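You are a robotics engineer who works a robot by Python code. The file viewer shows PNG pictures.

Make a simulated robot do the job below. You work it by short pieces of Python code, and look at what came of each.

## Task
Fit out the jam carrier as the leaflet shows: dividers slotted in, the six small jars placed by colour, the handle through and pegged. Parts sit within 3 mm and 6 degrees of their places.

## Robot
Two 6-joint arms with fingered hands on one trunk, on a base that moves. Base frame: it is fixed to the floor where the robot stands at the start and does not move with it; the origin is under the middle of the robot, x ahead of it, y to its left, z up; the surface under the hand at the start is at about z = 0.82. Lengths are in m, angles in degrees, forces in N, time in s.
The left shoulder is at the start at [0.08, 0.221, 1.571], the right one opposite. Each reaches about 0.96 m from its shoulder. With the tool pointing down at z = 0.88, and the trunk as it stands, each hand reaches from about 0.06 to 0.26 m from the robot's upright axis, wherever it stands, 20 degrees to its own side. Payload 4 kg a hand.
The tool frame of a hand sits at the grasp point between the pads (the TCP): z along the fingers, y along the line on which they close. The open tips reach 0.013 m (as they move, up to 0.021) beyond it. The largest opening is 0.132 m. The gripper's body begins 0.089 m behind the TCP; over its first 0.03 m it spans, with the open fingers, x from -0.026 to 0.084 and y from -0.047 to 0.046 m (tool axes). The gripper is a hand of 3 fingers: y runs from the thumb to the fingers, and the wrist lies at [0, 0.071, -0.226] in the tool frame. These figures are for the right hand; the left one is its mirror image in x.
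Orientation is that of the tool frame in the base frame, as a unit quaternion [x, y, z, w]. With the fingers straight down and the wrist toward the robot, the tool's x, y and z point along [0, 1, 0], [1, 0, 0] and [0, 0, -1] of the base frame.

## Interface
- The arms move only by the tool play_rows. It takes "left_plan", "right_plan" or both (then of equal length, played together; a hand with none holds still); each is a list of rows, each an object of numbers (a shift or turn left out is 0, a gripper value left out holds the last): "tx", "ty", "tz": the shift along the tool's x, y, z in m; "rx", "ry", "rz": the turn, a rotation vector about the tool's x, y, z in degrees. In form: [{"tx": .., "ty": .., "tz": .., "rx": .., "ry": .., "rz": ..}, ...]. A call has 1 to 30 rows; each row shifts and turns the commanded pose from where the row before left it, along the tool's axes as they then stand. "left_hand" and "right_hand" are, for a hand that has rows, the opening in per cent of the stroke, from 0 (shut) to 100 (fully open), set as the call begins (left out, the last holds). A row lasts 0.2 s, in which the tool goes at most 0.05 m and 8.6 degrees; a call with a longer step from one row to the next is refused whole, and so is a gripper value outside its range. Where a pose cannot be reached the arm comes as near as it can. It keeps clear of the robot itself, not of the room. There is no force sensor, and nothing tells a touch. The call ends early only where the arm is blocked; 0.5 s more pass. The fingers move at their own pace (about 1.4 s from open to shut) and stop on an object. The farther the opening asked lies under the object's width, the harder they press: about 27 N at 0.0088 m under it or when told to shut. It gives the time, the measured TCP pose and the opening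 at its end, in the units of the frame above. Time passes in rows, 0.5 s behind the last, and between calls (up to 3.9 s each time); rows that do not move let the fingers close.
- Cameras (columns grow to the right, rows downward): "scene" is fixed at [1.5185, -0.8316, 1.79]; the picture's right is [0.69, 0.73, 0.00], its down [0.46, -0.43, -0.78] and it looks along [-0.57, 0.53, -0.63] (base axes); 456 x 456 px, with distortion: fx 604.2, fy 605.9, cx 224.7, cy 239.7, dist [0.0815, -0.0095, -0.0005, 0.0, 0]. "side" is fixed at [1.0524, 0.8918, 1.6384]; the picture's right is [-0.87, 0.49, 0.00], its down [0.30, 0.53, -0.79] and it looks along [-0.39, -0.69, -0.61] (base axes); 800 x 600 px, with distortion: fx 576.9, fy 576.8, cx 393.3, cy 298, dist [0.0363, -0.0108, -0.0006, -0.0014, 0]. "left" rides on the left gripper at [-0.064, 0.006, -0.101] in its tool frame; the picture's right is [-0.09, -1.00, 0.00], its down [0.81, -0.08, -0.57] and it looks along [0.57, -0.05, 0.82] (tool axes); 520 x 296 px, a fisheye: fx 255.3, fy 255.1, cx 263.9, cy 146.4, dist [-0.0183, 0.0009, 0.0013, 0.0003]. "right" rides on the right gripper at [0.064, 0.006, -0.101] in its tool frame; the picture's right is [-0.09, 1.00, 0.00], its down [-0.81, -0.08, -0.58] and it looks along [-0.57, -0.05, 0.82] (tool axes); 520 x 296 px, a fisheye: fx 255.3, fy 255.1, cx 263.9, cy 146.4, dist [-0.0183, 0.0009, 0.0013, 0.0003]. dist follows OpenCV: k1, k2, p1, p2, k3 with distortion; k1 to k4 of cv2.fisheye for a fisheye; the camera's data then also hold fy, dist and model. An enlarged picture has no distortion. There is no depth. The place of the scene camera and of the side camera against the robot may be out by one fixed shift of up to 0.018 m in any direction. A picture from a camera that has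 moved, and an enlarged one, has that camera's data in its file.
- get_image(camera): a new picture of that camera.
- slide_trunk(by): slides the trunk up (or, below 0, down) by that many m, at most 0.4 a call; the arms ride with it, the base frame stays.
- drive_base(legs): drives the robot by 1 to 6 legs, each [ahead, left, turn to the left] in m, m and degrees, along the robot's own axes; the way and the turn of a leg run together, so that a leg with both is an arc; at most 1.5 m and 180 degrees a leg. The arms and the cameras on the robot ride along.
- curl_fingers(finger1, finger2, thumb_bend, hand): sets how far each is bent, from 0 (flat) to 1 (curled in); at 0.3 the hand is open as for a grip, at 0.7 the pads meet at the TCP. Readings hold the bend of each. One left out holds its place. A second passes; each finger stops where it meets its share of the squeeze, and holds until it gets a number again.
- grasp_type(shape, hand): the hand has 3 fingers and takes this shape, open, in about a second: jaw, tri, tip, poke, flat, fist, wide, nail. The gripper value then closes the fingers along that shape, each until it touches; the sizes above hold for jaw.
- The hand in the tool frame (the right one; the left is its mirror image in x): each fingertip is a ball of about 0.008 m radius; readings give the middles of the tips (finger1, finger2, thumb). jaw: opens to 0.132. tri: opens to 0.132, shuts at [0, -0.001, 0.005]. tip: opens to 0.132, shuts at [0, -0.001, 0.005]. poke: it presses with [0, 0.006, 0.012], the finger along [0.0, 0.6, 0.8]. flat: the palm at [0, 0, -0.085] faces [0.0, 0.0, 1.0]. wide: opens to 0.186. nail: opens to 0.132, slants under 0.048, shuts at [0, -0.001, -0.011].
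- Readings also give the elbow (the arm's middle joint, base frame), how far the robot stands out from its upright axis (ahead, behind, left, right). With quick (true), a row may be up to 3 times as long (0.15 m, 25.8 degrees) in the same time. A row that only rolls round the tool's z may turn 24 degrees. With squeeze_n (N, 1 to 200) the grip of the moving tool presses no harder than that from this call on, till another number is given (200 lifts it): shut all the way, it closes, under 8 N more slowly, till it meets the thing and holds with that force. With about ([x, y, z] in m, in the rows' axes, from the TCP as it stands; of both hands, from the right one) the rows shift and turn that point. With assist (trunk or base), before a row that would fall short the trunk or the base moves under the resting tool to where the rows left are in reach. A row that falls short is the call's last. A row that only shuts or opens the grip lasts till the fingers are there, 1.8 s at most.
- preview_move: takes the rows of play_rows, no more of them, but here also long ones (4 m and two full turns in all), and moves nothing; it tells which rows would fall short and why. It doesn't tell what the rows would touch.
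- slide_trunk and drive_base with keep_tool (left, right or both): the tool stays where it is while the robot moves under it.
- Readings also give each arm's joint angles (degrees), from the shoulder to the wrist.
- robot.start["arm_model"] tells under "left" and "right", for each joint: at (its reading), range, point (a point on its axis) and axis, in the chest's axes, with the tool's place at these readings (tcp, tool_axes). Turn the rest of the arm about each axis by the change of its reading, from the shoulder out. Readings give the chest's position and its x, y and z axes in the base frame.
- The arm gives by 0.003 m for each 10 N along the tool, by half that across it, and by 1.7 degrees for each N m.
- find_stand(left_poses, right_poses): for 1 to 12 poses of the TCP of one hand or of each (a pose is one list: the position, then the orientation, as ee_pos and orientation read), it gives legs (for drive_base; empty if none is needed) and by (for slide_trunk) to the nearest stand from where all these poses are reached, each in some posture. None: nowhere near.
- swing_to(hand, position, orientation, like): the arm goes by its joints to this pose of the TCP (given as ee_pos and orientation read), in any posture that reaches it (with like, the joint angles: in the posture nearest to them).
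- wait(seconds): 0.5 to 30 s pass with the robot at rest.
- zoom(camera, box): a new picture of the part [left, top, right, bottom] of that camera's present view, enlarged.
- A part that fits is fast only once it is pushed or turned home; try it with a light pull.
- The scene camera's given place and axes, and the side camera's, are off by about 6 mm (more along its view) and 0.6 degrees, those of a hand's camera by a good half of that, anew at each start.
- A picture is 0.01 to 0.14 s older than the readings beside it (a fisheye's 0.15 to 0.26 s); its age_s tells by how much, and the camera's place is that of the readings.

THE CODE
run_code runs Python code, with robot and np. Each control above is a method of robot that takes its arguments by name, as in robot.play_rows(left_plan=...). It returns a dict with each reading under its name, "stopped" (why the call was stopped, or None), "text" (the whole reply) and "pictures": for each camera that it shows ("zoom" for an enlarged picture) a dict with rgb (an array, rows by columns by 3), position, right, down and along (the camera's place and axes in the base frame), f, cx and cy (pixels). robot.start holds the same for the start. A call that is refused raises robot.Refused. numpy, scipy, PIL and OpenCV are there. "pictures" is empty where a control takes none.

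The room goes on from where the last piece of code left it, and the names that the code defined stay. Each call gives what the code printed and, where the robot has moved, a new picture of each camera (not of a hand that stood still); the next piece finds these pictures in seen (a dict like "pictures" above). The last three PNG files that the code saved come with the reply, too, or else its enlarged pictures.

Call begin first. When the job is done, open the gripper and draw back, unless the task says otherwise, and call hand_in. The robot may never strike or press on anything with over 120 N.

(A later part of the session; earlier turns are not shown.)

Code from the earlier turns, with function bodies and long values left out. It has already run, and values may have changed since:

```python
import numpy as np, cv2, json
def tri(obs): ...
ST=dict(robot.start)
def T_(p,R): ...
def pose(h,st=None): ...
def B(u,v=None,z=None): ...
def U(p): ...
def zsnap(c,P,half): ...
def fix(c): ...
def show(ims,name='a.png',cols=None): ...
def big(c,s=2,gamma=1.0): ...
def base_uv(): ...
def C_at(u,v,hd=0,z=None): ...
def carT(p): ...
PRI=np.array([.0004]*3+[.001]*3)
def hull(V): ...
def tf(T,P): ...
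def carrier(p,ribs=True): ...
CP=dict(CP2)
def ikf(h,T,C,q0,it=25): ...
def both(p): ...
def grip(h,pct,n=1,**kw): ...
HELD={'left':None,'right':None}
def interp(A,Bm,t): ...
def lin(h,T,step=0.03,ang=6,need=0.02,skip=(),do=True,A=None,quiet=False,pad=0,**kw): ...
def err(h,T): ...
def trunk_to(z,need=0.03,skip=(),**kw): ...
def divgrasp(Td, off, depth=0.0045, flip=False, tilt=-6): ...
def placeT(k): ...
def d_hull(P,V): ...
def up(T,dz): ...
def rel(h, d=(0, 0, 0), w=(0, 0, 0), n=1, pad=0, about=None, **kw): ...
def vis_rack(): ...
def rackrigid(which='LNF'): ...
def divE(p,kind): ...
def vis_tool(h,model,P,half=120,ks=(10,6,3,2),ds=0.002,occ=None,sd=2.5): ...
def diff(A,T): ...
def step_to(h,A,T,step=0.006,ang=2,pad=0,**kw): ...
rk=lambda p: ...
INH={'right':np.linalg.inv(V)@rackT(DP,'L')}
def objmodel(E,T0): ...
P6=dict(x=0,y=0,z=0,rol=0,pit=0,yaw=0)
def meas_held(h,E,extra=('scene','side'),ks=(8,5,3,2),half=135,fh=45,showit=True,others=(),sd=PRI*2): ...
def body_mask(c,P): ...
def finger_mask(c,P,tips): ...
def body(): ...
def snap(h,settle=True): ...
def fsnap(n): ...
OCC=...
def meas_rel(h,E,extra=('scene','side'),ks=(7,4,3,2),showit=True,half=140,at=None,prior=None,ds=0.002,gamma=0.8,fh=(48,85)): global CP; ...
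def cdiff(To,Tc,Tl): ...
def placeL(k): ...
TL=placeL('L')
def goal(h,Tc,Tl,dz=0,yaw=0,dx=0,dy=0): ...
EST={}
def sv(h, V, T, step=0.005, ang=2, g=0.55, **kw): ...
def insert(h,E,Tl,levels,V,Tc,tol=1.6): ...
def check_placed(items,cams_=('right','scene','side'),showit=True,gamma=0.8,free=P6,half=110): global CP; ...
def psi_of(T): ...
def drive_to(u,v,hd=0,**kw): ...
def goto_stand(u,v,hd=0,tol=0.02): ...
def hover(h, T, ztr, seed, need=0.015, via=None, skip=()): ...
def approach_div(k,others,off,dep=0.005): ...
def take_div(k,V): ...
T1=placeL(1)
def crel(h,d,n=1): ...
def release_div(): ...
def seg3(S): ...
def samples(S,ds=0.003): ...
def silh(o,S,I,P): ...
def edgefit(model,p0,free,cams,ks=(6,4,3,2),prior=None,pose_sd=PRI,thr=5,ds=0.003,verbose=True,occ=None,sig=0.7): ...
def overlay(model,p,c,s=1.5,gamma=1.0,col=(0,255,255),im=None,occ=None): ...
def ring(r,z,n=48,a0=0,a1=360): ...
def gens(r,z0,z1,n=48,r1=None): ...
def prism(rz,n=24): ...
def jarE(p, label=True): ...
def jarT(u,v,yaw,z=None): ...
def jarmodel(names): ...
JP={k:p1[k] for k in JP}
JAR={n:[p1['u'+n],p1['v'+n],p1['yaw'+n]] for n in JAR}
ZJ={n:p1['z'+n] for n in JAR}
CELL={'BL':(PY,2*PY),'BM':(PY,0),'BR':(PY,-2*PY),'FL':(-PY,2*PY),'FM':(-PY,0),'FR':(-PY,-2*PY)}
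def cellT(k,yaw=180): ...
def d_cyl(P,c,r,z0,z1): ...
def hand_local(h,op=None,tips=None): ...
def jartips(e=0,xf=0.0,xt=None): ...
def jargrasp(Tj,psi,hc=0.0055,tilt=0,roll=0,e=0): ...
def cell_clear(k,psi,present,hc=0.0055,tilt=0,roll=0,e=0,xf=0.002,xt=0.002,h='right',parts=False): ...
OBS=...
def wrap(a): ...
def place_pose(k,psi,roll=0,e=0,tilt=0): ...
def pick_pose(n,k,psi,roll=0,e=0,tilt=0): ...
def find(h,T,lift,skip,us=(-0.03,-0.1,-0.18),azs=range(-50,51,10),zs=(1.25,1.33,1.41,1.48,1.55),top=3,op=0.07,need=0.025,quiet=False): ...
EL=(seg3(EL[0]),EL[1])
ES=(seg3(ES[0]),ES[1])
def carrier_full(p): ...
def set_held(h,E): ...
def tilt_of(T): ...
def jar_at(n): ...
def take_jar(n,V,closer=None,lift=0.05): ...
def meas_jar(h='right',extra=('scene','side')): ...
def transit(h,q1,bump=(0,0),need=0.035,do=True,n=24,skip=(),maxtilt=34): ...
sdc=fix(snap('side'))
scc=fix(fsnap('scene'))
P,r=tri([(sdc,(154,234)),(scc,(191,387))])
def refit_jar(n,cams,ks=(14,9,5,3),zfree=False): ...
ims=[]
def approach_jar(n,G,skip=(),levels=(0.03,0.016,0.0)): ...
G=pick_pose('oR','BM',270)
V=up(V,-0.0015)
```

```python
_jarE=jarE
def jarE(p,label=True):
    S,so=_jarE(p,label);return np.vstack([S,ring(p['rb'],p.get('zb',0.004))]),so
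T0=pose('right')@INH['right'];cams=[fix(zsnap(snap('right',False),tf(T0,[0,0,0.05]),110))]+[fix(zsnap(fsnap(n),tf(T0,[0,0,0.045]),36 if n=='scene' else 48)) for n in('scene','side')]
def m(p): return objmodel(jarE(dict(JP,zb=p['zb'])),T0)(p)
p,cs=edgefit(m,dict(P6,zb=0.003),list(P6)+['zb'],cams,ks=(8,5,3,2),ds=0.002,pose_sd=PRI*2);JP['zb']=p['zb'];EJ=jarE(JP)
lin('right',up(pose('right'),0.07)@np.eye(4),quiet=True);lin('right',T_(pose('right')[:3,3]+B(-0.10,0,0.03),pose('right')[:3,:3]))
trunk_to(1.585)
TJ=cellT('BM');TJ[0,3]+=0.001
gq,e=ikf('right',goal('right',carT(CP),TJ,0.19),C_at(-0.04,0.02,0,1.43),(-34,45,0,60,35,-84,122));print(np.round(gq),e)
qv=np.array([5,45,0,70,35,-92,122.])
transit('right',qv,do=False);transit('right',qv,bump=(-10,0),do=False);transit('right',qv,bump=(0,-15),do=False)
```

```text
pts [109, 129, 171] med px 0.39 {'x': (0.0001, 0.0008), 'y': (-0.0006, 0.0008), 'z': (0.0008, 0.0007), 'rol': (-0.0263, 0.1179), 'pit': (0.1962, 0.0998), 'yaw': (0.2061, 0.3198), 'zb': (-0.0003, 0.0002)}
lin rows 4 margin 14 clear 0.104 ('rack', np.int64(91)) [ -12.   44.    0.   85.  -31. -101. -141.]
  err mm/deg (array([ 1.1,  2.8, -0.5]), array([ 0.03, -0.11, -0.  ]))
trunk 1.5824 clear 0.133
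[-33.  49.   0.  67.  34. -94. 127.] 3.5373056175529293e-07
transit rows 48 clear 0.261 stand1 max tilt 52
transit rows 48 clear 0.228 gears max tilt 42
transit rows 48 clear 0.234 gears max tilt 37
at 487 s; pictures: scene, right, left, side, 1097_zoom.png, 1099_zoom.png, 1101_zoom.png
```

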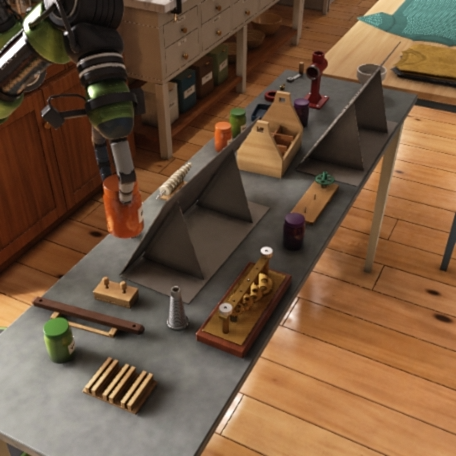

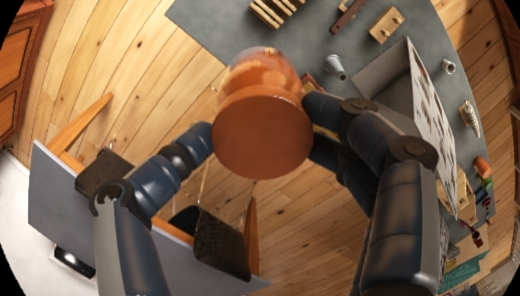

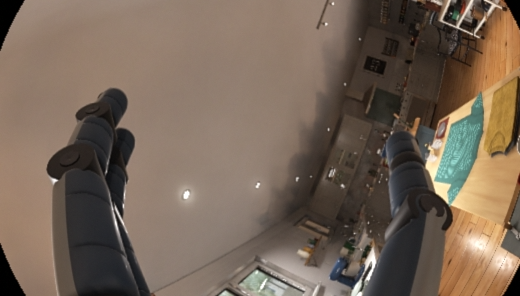

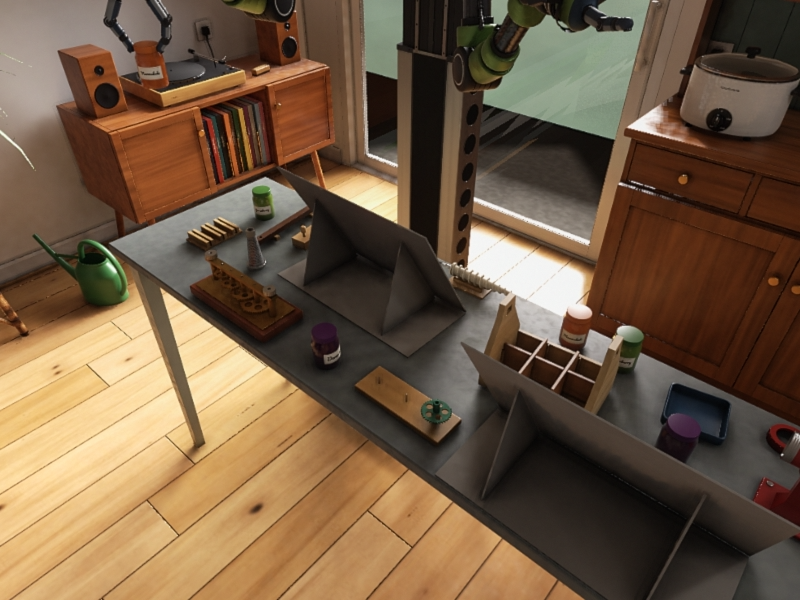

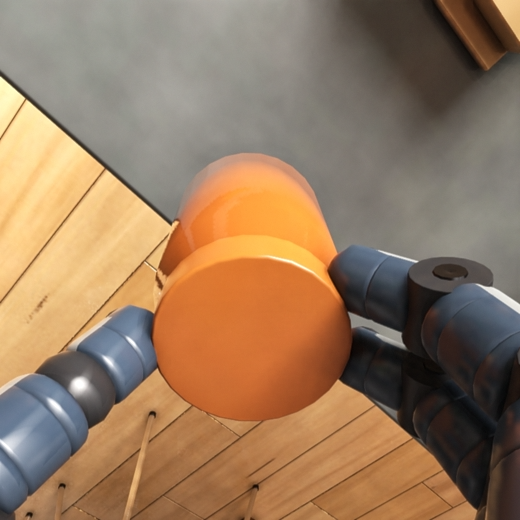

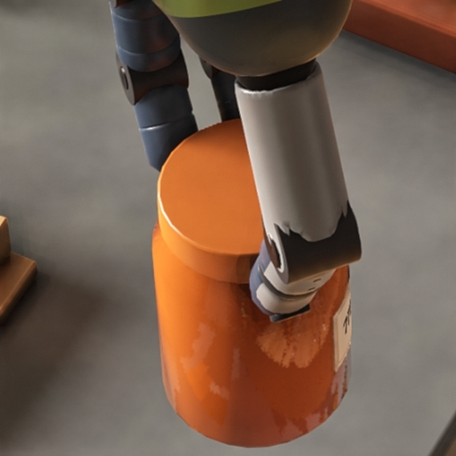

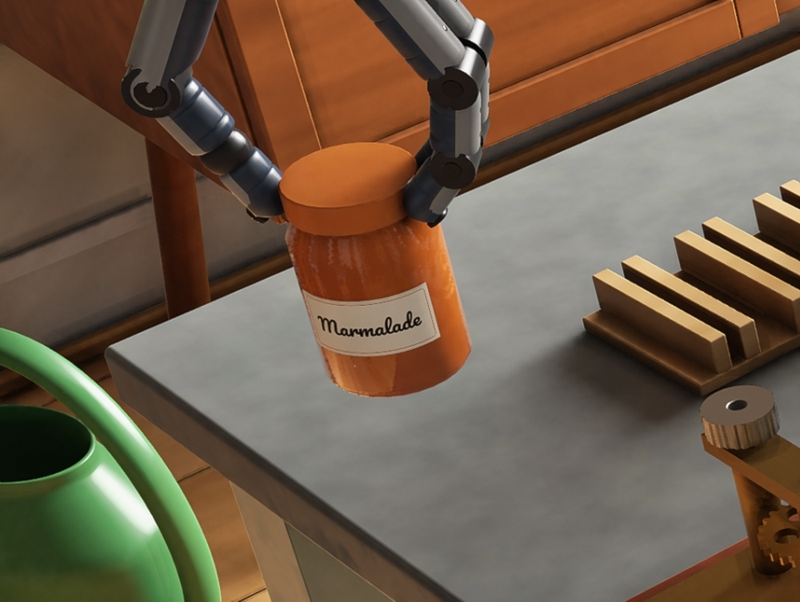

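```python
def place_jar(TJ,inward=(0,0),levels=(0.064,0.048,0.028,0.010,0.003),top=0.10):
    EST['right']=None;pr=dict(rol=3,pit=3,yaw=1.5,x=0.003,y=0.003,z=0.002)
    V,To,Tc=meas_rel('right',EJ,showit=False,ks=(10,6,3,2),prior=pr);d=cdiff(To,Tc,TJ);print(d,edgefit.npts,round(edgefit.med,2))
    if edgefit.med>0.8 or np.abs(d[0][:2]).max()>25: print('poor fit');return None
    z0=d[0][2]*1e-3
    steps=[(z0,inward,0.006),(top,inward,0.01)]+[(dz,(0,0),0.004) for dz in levels]
    for i,(dz,(dx,dy),st) in enumerate(steps):
        if i==2:
            sv('right',V,goal('right',Tc,TJ,dz,0,*inward),0.008);V,To,Tc=meas_rel('right',EJ,showit=False);print(cdiff(To,Tc,TJ))
        before=INH['right'].copy();c0=np.array([CP['cu'],CP['cv']]);r=sv('right',V,goal('right',Tc,TJ,dz,0,dx,dy),st)
        V,To,Tc=meas_rel('right',EJ,showit=False);d=cdiff(To,Tc,TJ);print(round(dz,3),d,edgefit.npts,round(edgefit.med,2))
        if i==2 and np.abs(d[0][:2]).max()>1.0:
            sv('right',V,goal('right',Tc,TJ,dz-0.002),st);V,To,Tc=meas_rel('right',EJ,showit=False);d=cdiff(To,Tc,TJ);print(' again',d)
        s=tf(INH['right'],[0,0,JP['Hj']])-tf(before,[0,0,JP['Hj']])
        if r.get('stopped') or edgefit.med>0.8 or d[0][2]-dz*1e3>3 or np.abs(s).max()>0.002 or np.abs(d[1][:2]).max()>2.5 or np.abs(np.array([CP['cu'],CP['cv']])-c0).max()>0.003:
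            print('stop: check');break
    m,p,cs=meas_rel.last;show([overlay(m,p,c_,780/c_['rgb'].shape[1],0.8,occ=OCC) for c_ in cs],cols=2)
    return V,To,Tc
r=transit('right',qv,bump=(-10,-24))
if r and goto_stand(-0.04,0.02):
    gq,e=ikf('right',goal('right',carT(CP),TJ,0.19),C_at(*base_uv(),1.43),gq)
    if transit('right',gq) and trunk_to(1.43,0.012):
        out=place_jar(TJ)
```

```text
transit rows 48 clear 0.077 rack max tilt 18
  at [5.1, 44.8, 0.0, 70.3, 35.3, -91.9, 122.0]
drive clear (np.float64(0.11229834123675461), 'stand1', np.int64(154), 'right', np.float64(1.0))
base [-0.0344  0.0231  0.    ]
transit rows 24 clear 0.090 stand1 max tilt 4
  at [-33.4, 48.5, 0.0, 66.8, 33.6, -93.8, 126.6]
trunk 1.4316 clear 0.025
carrier moved [-0.4  1.2] -0.04 | slip in hand [-0.6  0.6 -0. ] [ 1.2  1.  -0.3]
(array([  6.6,   0.8, 185.4]), array([-1.43, -0.99, -0.08])) [1106, 1112, 1468] 0.32
carrier moved [-0.5  0.1] 0.01 | slip in hand [-0.1  0.   0. ] [0.  0.1 0.1]
0.185 (array([  0.2,   0.2, 184.8]), array([-0.01,  0.21, -0.  ])) [1205, 1096, 1467] 0.32
carrier moved [-0.4 -0.1] -0.01 | slip in hand [ 0.1 -0.1 -0. ] [-0.1 -0.   0.3]
0.1 (array([-0.5, -0.4, 99.9]), array([ 0.13, -0.06,  0.32])) [949, 1175, 1266] 0.34
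carrier moved [ 0.7 -0.4] -0.02 | slip in hand [ 0.  -0.1 -0.2] [-0.1  0.2  0. ]
(array([ 0.4,  0.2, 62.6]), array([ 0.15, -0.12, -0.12]))
carrier moved [0.  0.1] 0.01 | slip in hand [ 0.1 -0.1 -0.1] [-0.1 -0.1 -0.2]
0.064 (array([ 0.5,  0.4, 63.8]), array([ 0.27, -0.03, -0.38])) [827, 1075, 1119] 0.32
carrier moved [-0.4 -0.6] 0.01 | slip in hand [0.4 0.1 0.2] [-0.2 -0.4  0.2]
0.048 (array([-0.8,  0.2, 48.1]), array([0.26, 0.42, 0.31])) [804, 1036, 1097] 0.31
carrier moved [0.3 0.1] -0.0 | slip in hand [-0.1 -0.1 -0.1] [-0.   0.1  0. ]
0.028 (array([-1.2,  0.2, 28.1]), array([-0.18,  0.29,  0.28])) [842, 971, 1008] 0.28
carrier moved [-0.  -0.1] 0.0 | slip in hand [0.  0.  0.1] [-0.  -0.  -0.1]
0.01 (array([-0.1,  0.1, 10.1]), array([-0.06, -0.01, -0.28])) [874, 936, 916] 0.27
carrier moved [0.1 0.2] -0.0 | slip in hand [-0. -0.  0.] [ 0. -0.  0.]
0.003 (array([-0.3,  0.8,  4.1]), array([-0.07,  0.12,  0.26])) [878, 934, 846] 0.26
at 525 s; pictures: scene, right, left, side, a.png
```

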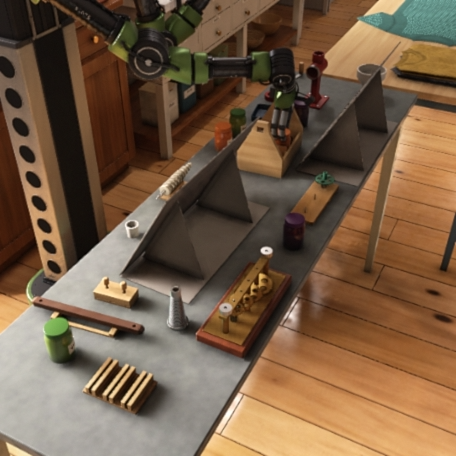

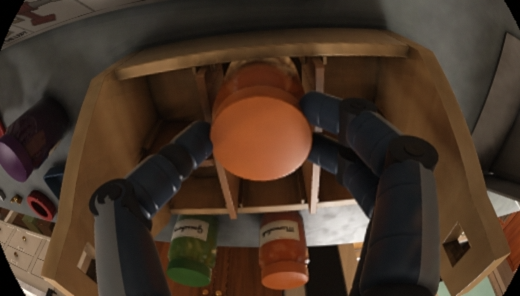

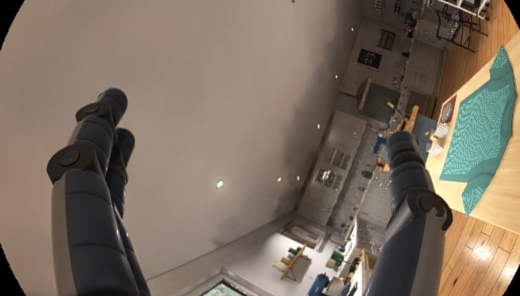

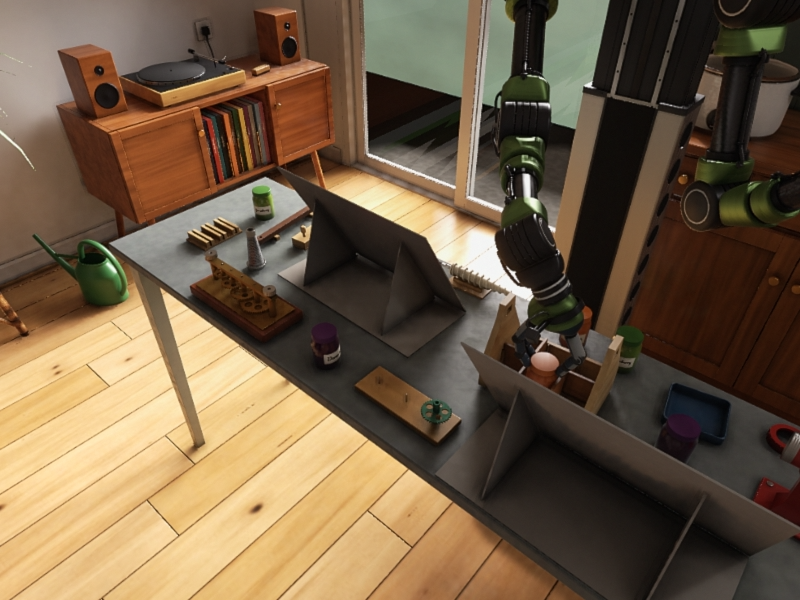

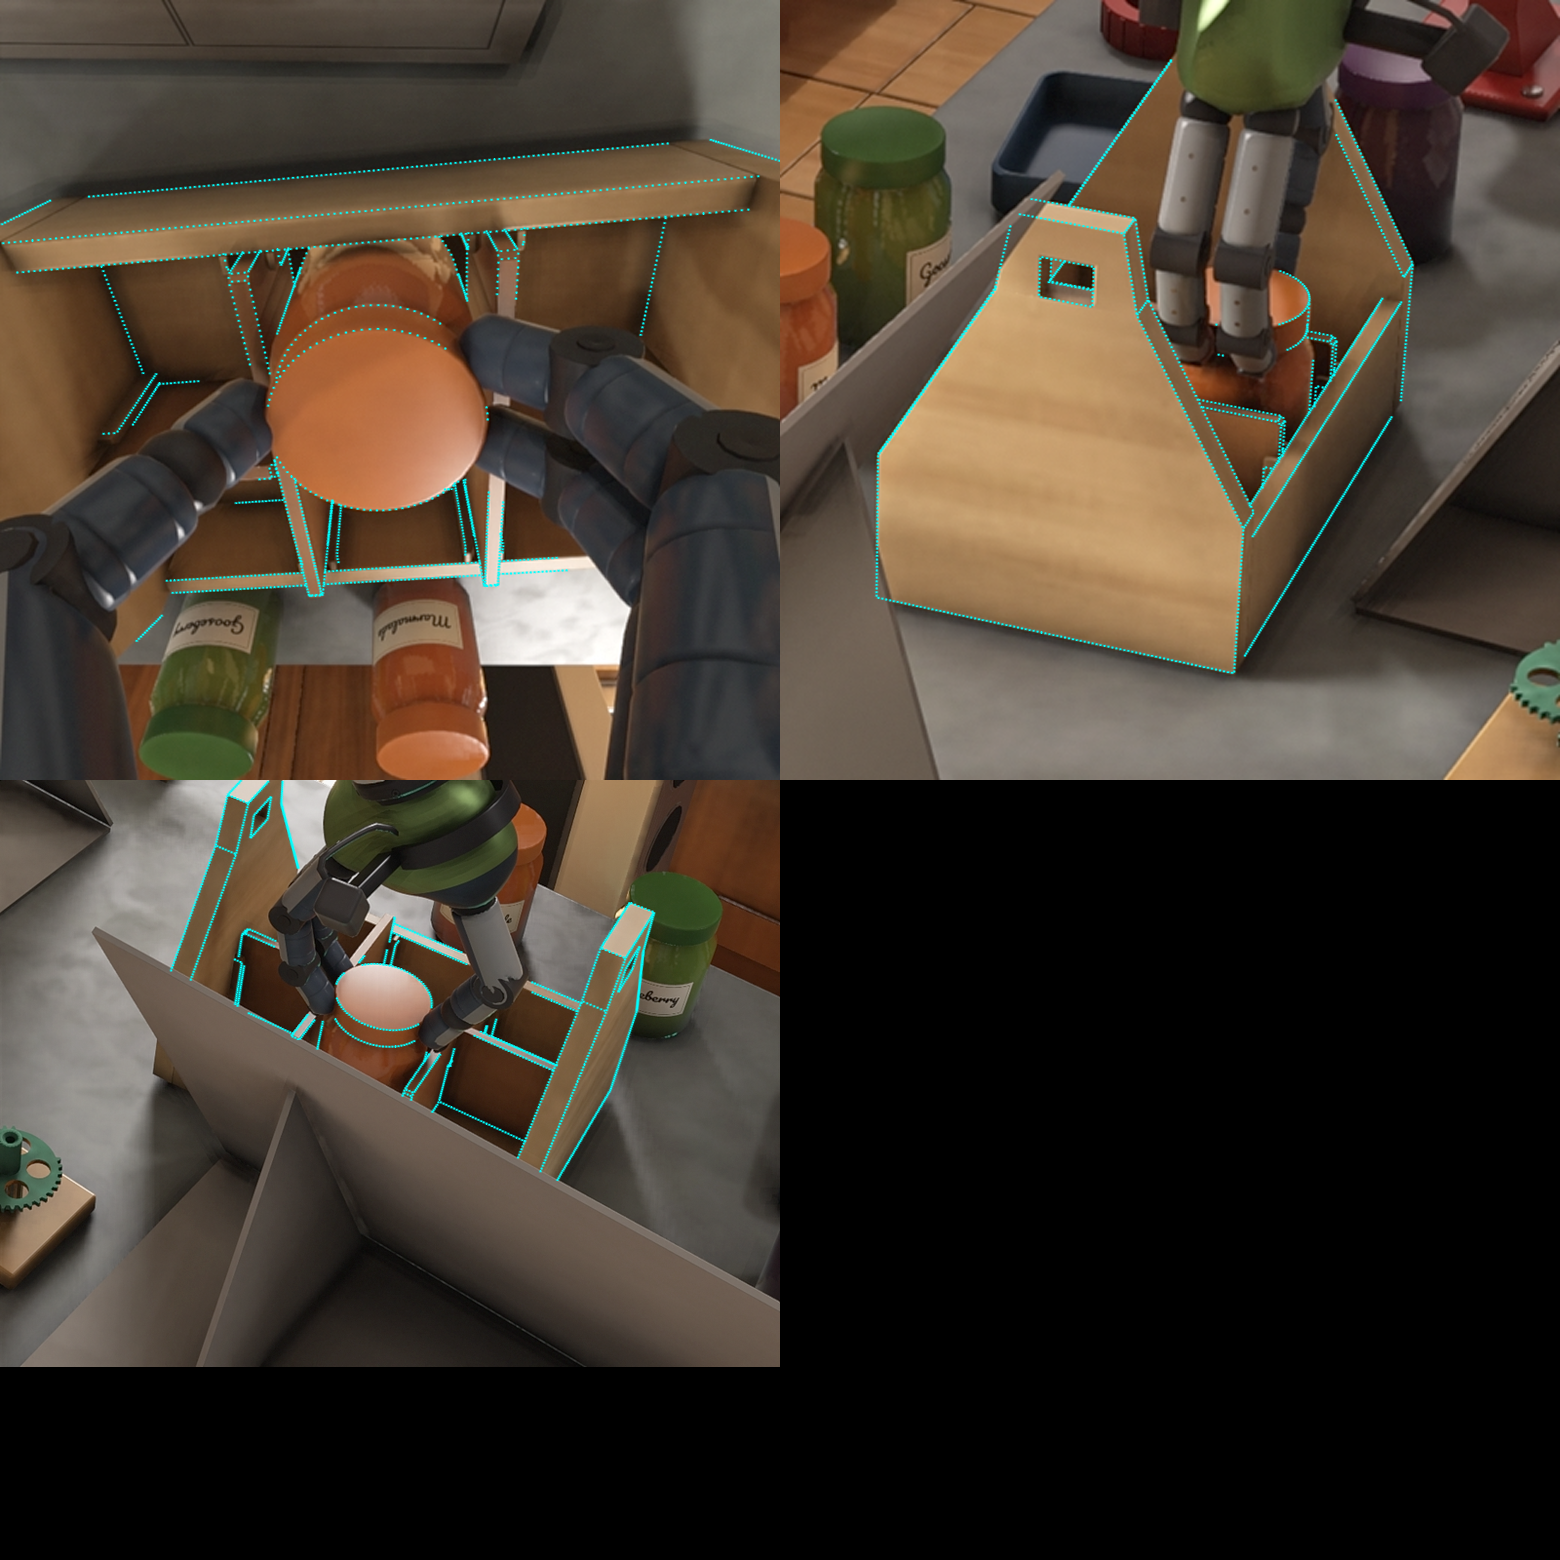

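```python
import inspect,time
V,To,Tc=out
sv('right',V,goal('right',Tc,TJ,0.0),0.002)
V,To,Tc=meas_rel('right',EJ);print(cdiff(To,Tc,TJ),edgefit.npts,round(edgefit.med,2))
print(ST['right_fingertips'],ST['right_opening'])
```

```text
carrier moved [-0.3 -0. ] -0.0 | slip in hand [-0.1 -0.2  0.4] [-0.2  0.2 -0.1]
(array([ 0.8, -0. ,  2.9]), array([ 0.16, -0.1 ,  0.14])) [860, 960, 849] 0.27
[[0.0127, 0.0263, 0.0052], [-0.0128, 0.0262, 0.0059], [0.0006, -0.03, 0.0036]] 0.0418
at 526 s; pictures: scene, side, a.png
```

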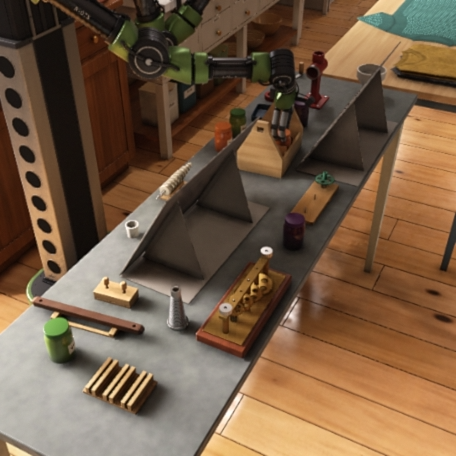

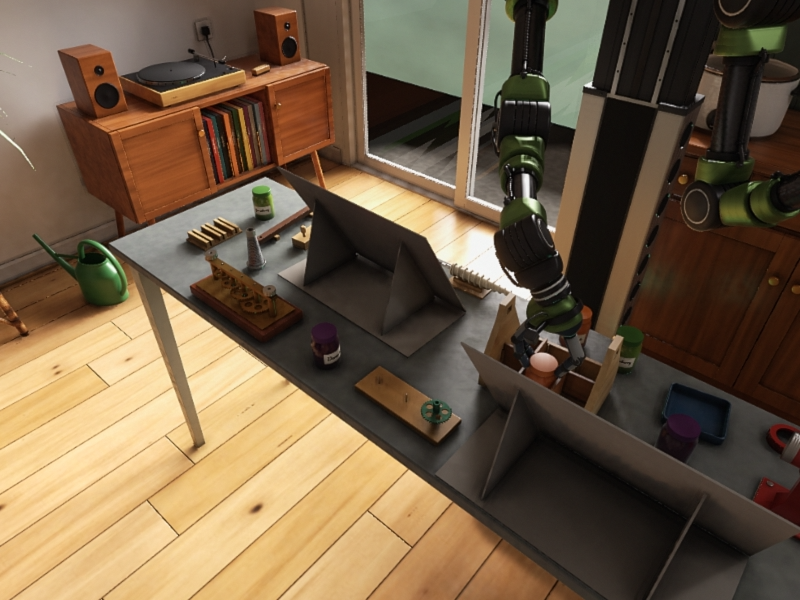

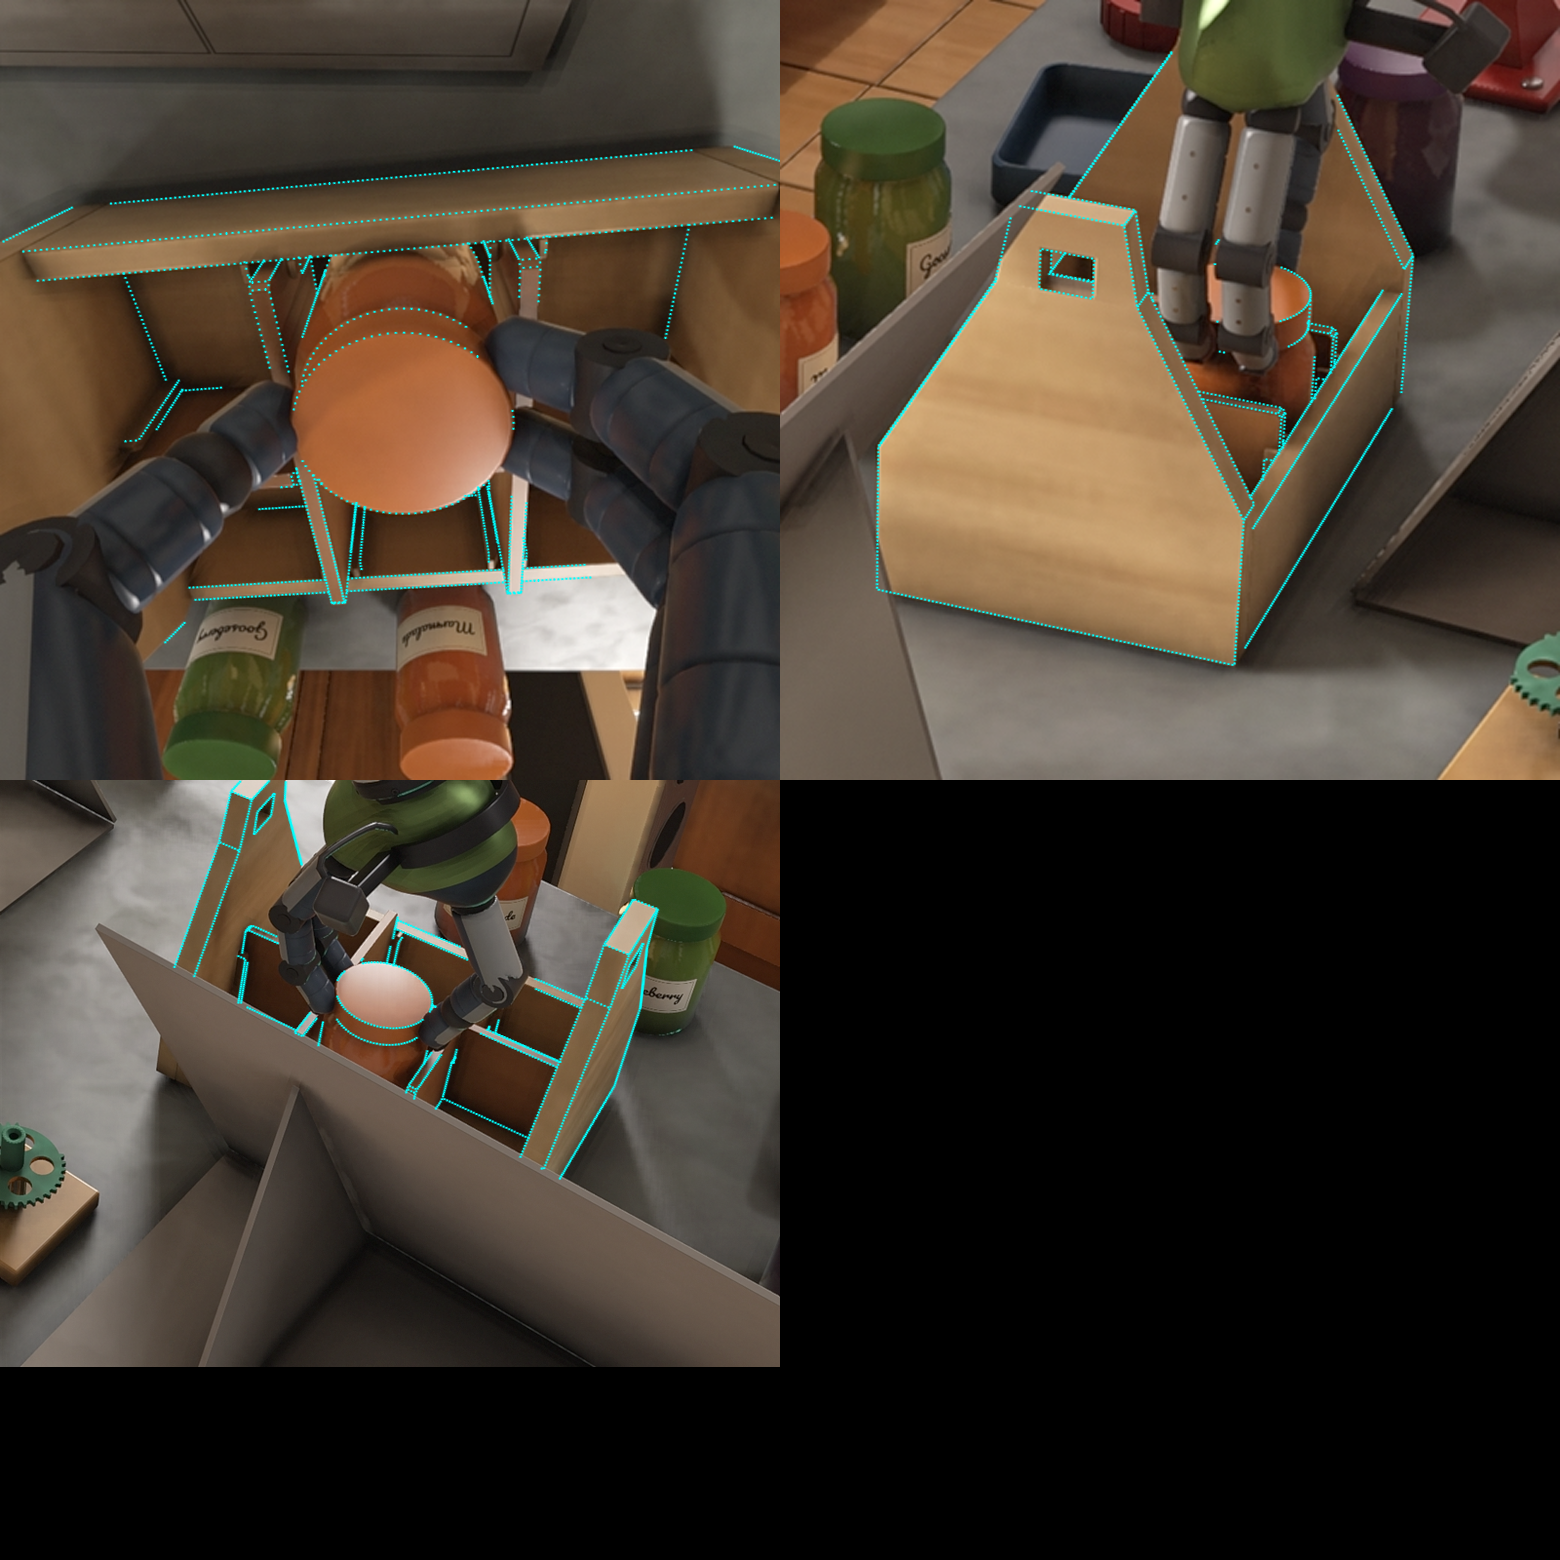

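```python
print(CP)
z0=pose('right')[2,3];print(z0)
crel('right',(0,0,-0.0015));print(pose('right')[2,3]-z0)
V,To,Tc=meas_rel('right',EJ,showit=False);print(cdiff(To,Tc,TJ),edgefit.npts,round(edgefit.med,2))
print(ST['right_fingertips'],ST['right_opening'])
```

```text
{'cu': np.float64(0.5302113927368838), 'cv': np.float64(0.20803799764401307), 'yaw': np.float64(5.104626353237239), 'z0': np.float64(0.8233846783784425), 'Li': np.float64(0.09206499890556664), 'te': np.float64(0.011846402055860425), 'Wo': np.float64(0.06827758116578941), 'ts': np.float64(0.007435369460089313), 'hs': np.float64(0.04953908197357384), 'h1': np.float64(0.05965907601373293), 'h2': np.float64(0.13449592841136704), 'h3': np.float64(0.16438487481386996), 'wt': np.float64(0.01980795964353532), 'hw': np.float64(0.009734754287536408), 'ha': np.float64(0.13448271482127966), 'hb': np.float64(0.14978277485697836), 'tf': np.float64(0.007364190979690764), 'wn': np.float64(0.02581667199635644), 'py': np.float64(0.03152508176303993), 'gw': np.float64(0.0030847940823941562), 'rw': np.float64(0.003991902434405577), 'rd': np.float64(0.005129219558274005), 'rh': np.float64(0.04601994266317339)}
0.9096
-0.00019999999999997797
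carrier moved [0.4 0.1] -0.0 | slip in hand [-0.1  0.1  0.2] [ 0.1  0.1 -0.1]
(array([1. , 0. , 2.9]), array([ 0.21, -0.21, -0.37])) [885, 934, 854] 0.27
[[0.0127, 0.0263, 0.0052], [-0.0128, 0.0262, 0.0059], [0.0006, -0.03, 0.0036]] 0.0419
at 527 s; pictures: scene, side, 1200_zoom.png, 1202_zoom.png, 1204_zoom.png
```

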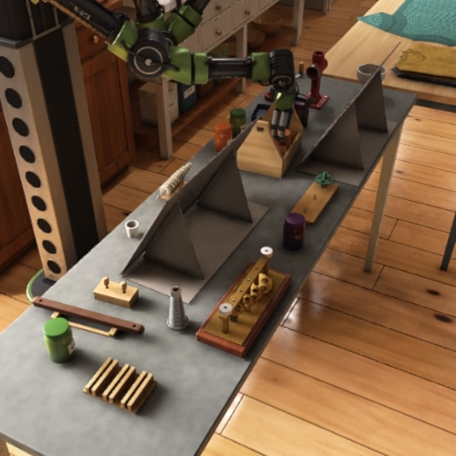

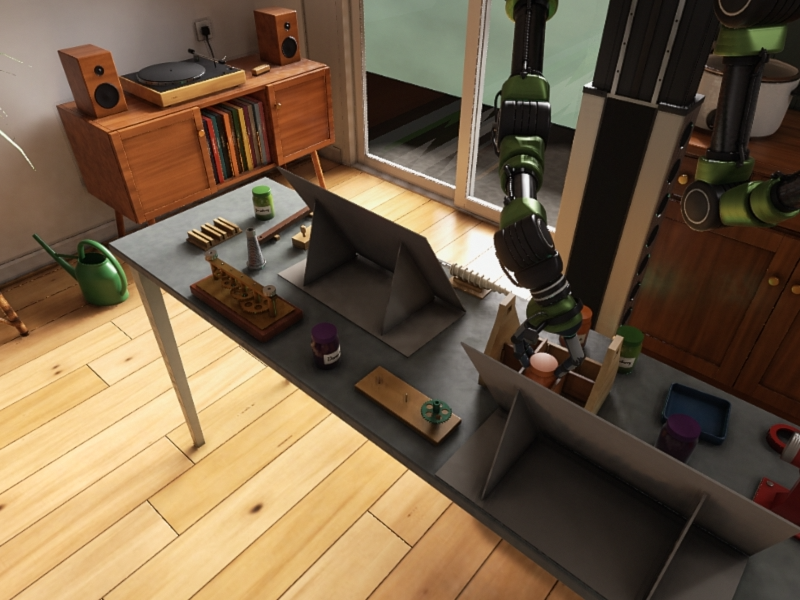

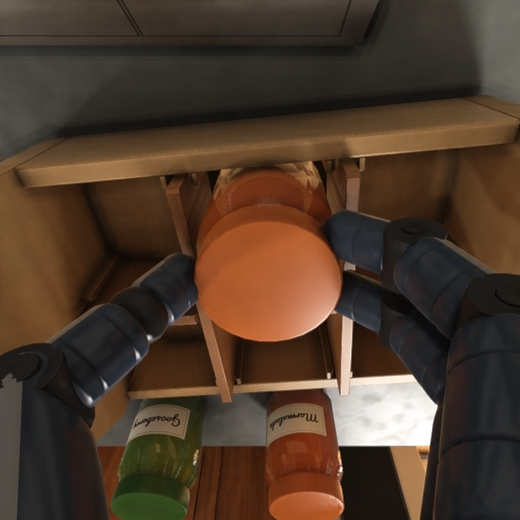

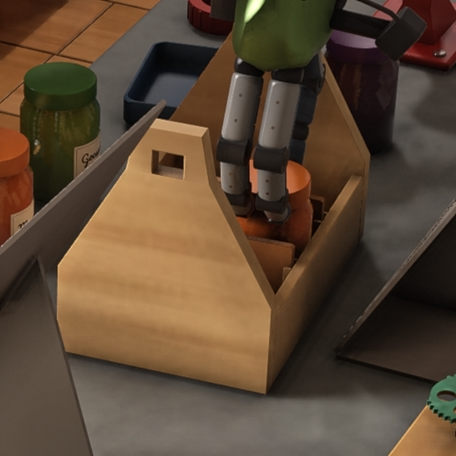

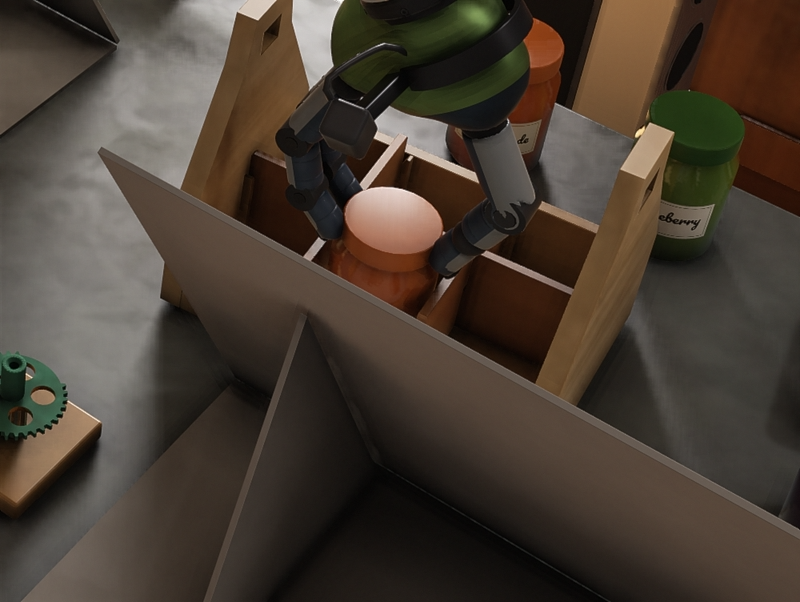

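```python
print(np.round(TL,4),np.round(T1,4),JP,ZJ,JAR,CELL)
print([np.round([V.min(0),V.max(0)],4) for V in EL[1]],[np.round([V.min(0),V.max(0)],4) for V in ES[1]])
```

```text
[[ 0.     -1.      0.      0.    ]
 [ 1.      0.      0.      0.    ]
 [ 0.      0.      1.      0.0626]
 [ 0.      0.      0.      1.    ]] [[1.     0.     0.     0.    ]
 [0.     1.     0.     0.0315]
 [0.     0.     1.     0.0626]
 [0.     0.     0.     1.    ]] {'rl': np.float64(0.024039091184731978), 'rb': np.float64(0.026974600763658995), 'Hj': 0.079, 'hl': np.float64(0.06721018521678732), 'hb': 0.055, 'l0': np.float64(0.016760592856105413), 'l1': np.float64(0.040843244968447774), 'yawla': np.float64(54.43252675588473), 'zb': np.float64(-0.0002572084508215655)} {'oL': np.float64(0.8230121308094428), 'gL': np.float64(0.8229330258971396), 'pL': np.float64(0.8227014976487498), 'pM': np.float64(0.8216545254800539), 'gR': np.float64(0.822686791247916), 'oR': np.float64(0.821868988802054)} {'oL': [np.float64(0.3801935316477575), np.float64(0.18923156466834976), np.float64(18.681017536460367)], 'gL': [np.float64(0.3787273513533458), np.float64(0.29168969636946945), np.float64(11.497145949512136)], 'pL': [np.float64(0.5328644941379466), np.float64(0.4457098210538713), -178.4], 'pM': [np.float64(0.751838664578154), np.float64(-0.15053115029770436), np.float64(93.27885520400795)], 'gR': [np.float64(0.4673081422249813), np.float64(-0.6960763481893509), np.float64(41.01109774039364)], 'oR': [np.float64(0.7791490160192655), np.float64(-0.7054142285724527), np.float64(49.655791793479736)]} {'BL': (0.0315, 0.063), 'BM': (0.0315, 0), 'BR': (0.0315, -0.063), 'FL': (-0.0315, 0.063), 'FM': (-0.0315, 0), 'FR': (-0.0315, -0.063)}
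[array([[-0.0912, -0.0023, -0.0552],
       [-0.0345,  0.0023,  0.    ]]), array([[-0.0284, -0.0023, -0.0552],
       [ 0.0284,  0.0023,  0.    ]]), array([[ 0.0345, -0.0023, -0.0552],
       [ 0.0912,  0.0023,  0.    ]]), array([[-0.0898, -0.0023, -0.0552],
       [ 0.0898,  0.0023, -0.0281]])] [array([[-0.0597, -0.0023, -0.0552],
       [-0.0031,  0.0023,  0.    ]]), array([[ 0.0031, -0.0023, -0.0552],
       [ 0.0597,  0.0023,  0.    ]]), array([[-0.0583, -0.0023, -0.0271],
       [ 0.0583,  0.0023,  0.    ]])]
at 527 s; pictures: none, as the robot has not moved
```

```python
crel('right',(0,0,0.0025));print(pose('right')[2,3]-z0)
grip('right',43);print(ST['right_fingertips'],ST['right_opening'])
HELD['right']=None;EST['right']=None
V,To,Tc=meas_rel('right',EJ,showit=False);print(cdiff(To,Tc,TJ),edgefit.npts,round(edgefit.med,2))
crel('right',(0,0,0.025),n=4);crel('right',(0,0,0.06),n=3)
p=check_placed([(EJ,cellT('BM'))])
c=snap('right');z=zsnap(c,tf(carT(CP),[0,0,0.01]),90);show([big(z,2.5,0.55)],'b.png')
```

```text
0.0007000000000000339
[[0.013, 0.0362, 0.0047], [-0.0124, 0.0362, 0.0046], [-0.0003, -0.0383, 0.0037]] 0.0572
carrier moved [ 0.2 -0.5] 0.02 | slip in hand [-0.1 -0.6  1.4] [-0.1  0.1 -0.1]
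(array([ 1.2, -0.1,  2.8]), array([ 0.12, -0.25, -0.49])) [976, 927, 889] 0.28
carrier 0.5304 0.2082 5.11
 item 0 {'x': 2.1, 'y': -0.2, 'z': 2.8, 'rol': 0.1, 'pit': -0.2, 'yaw': 1.3}
at 533 s; pictures: scene, right, side, a.png, b.png
```

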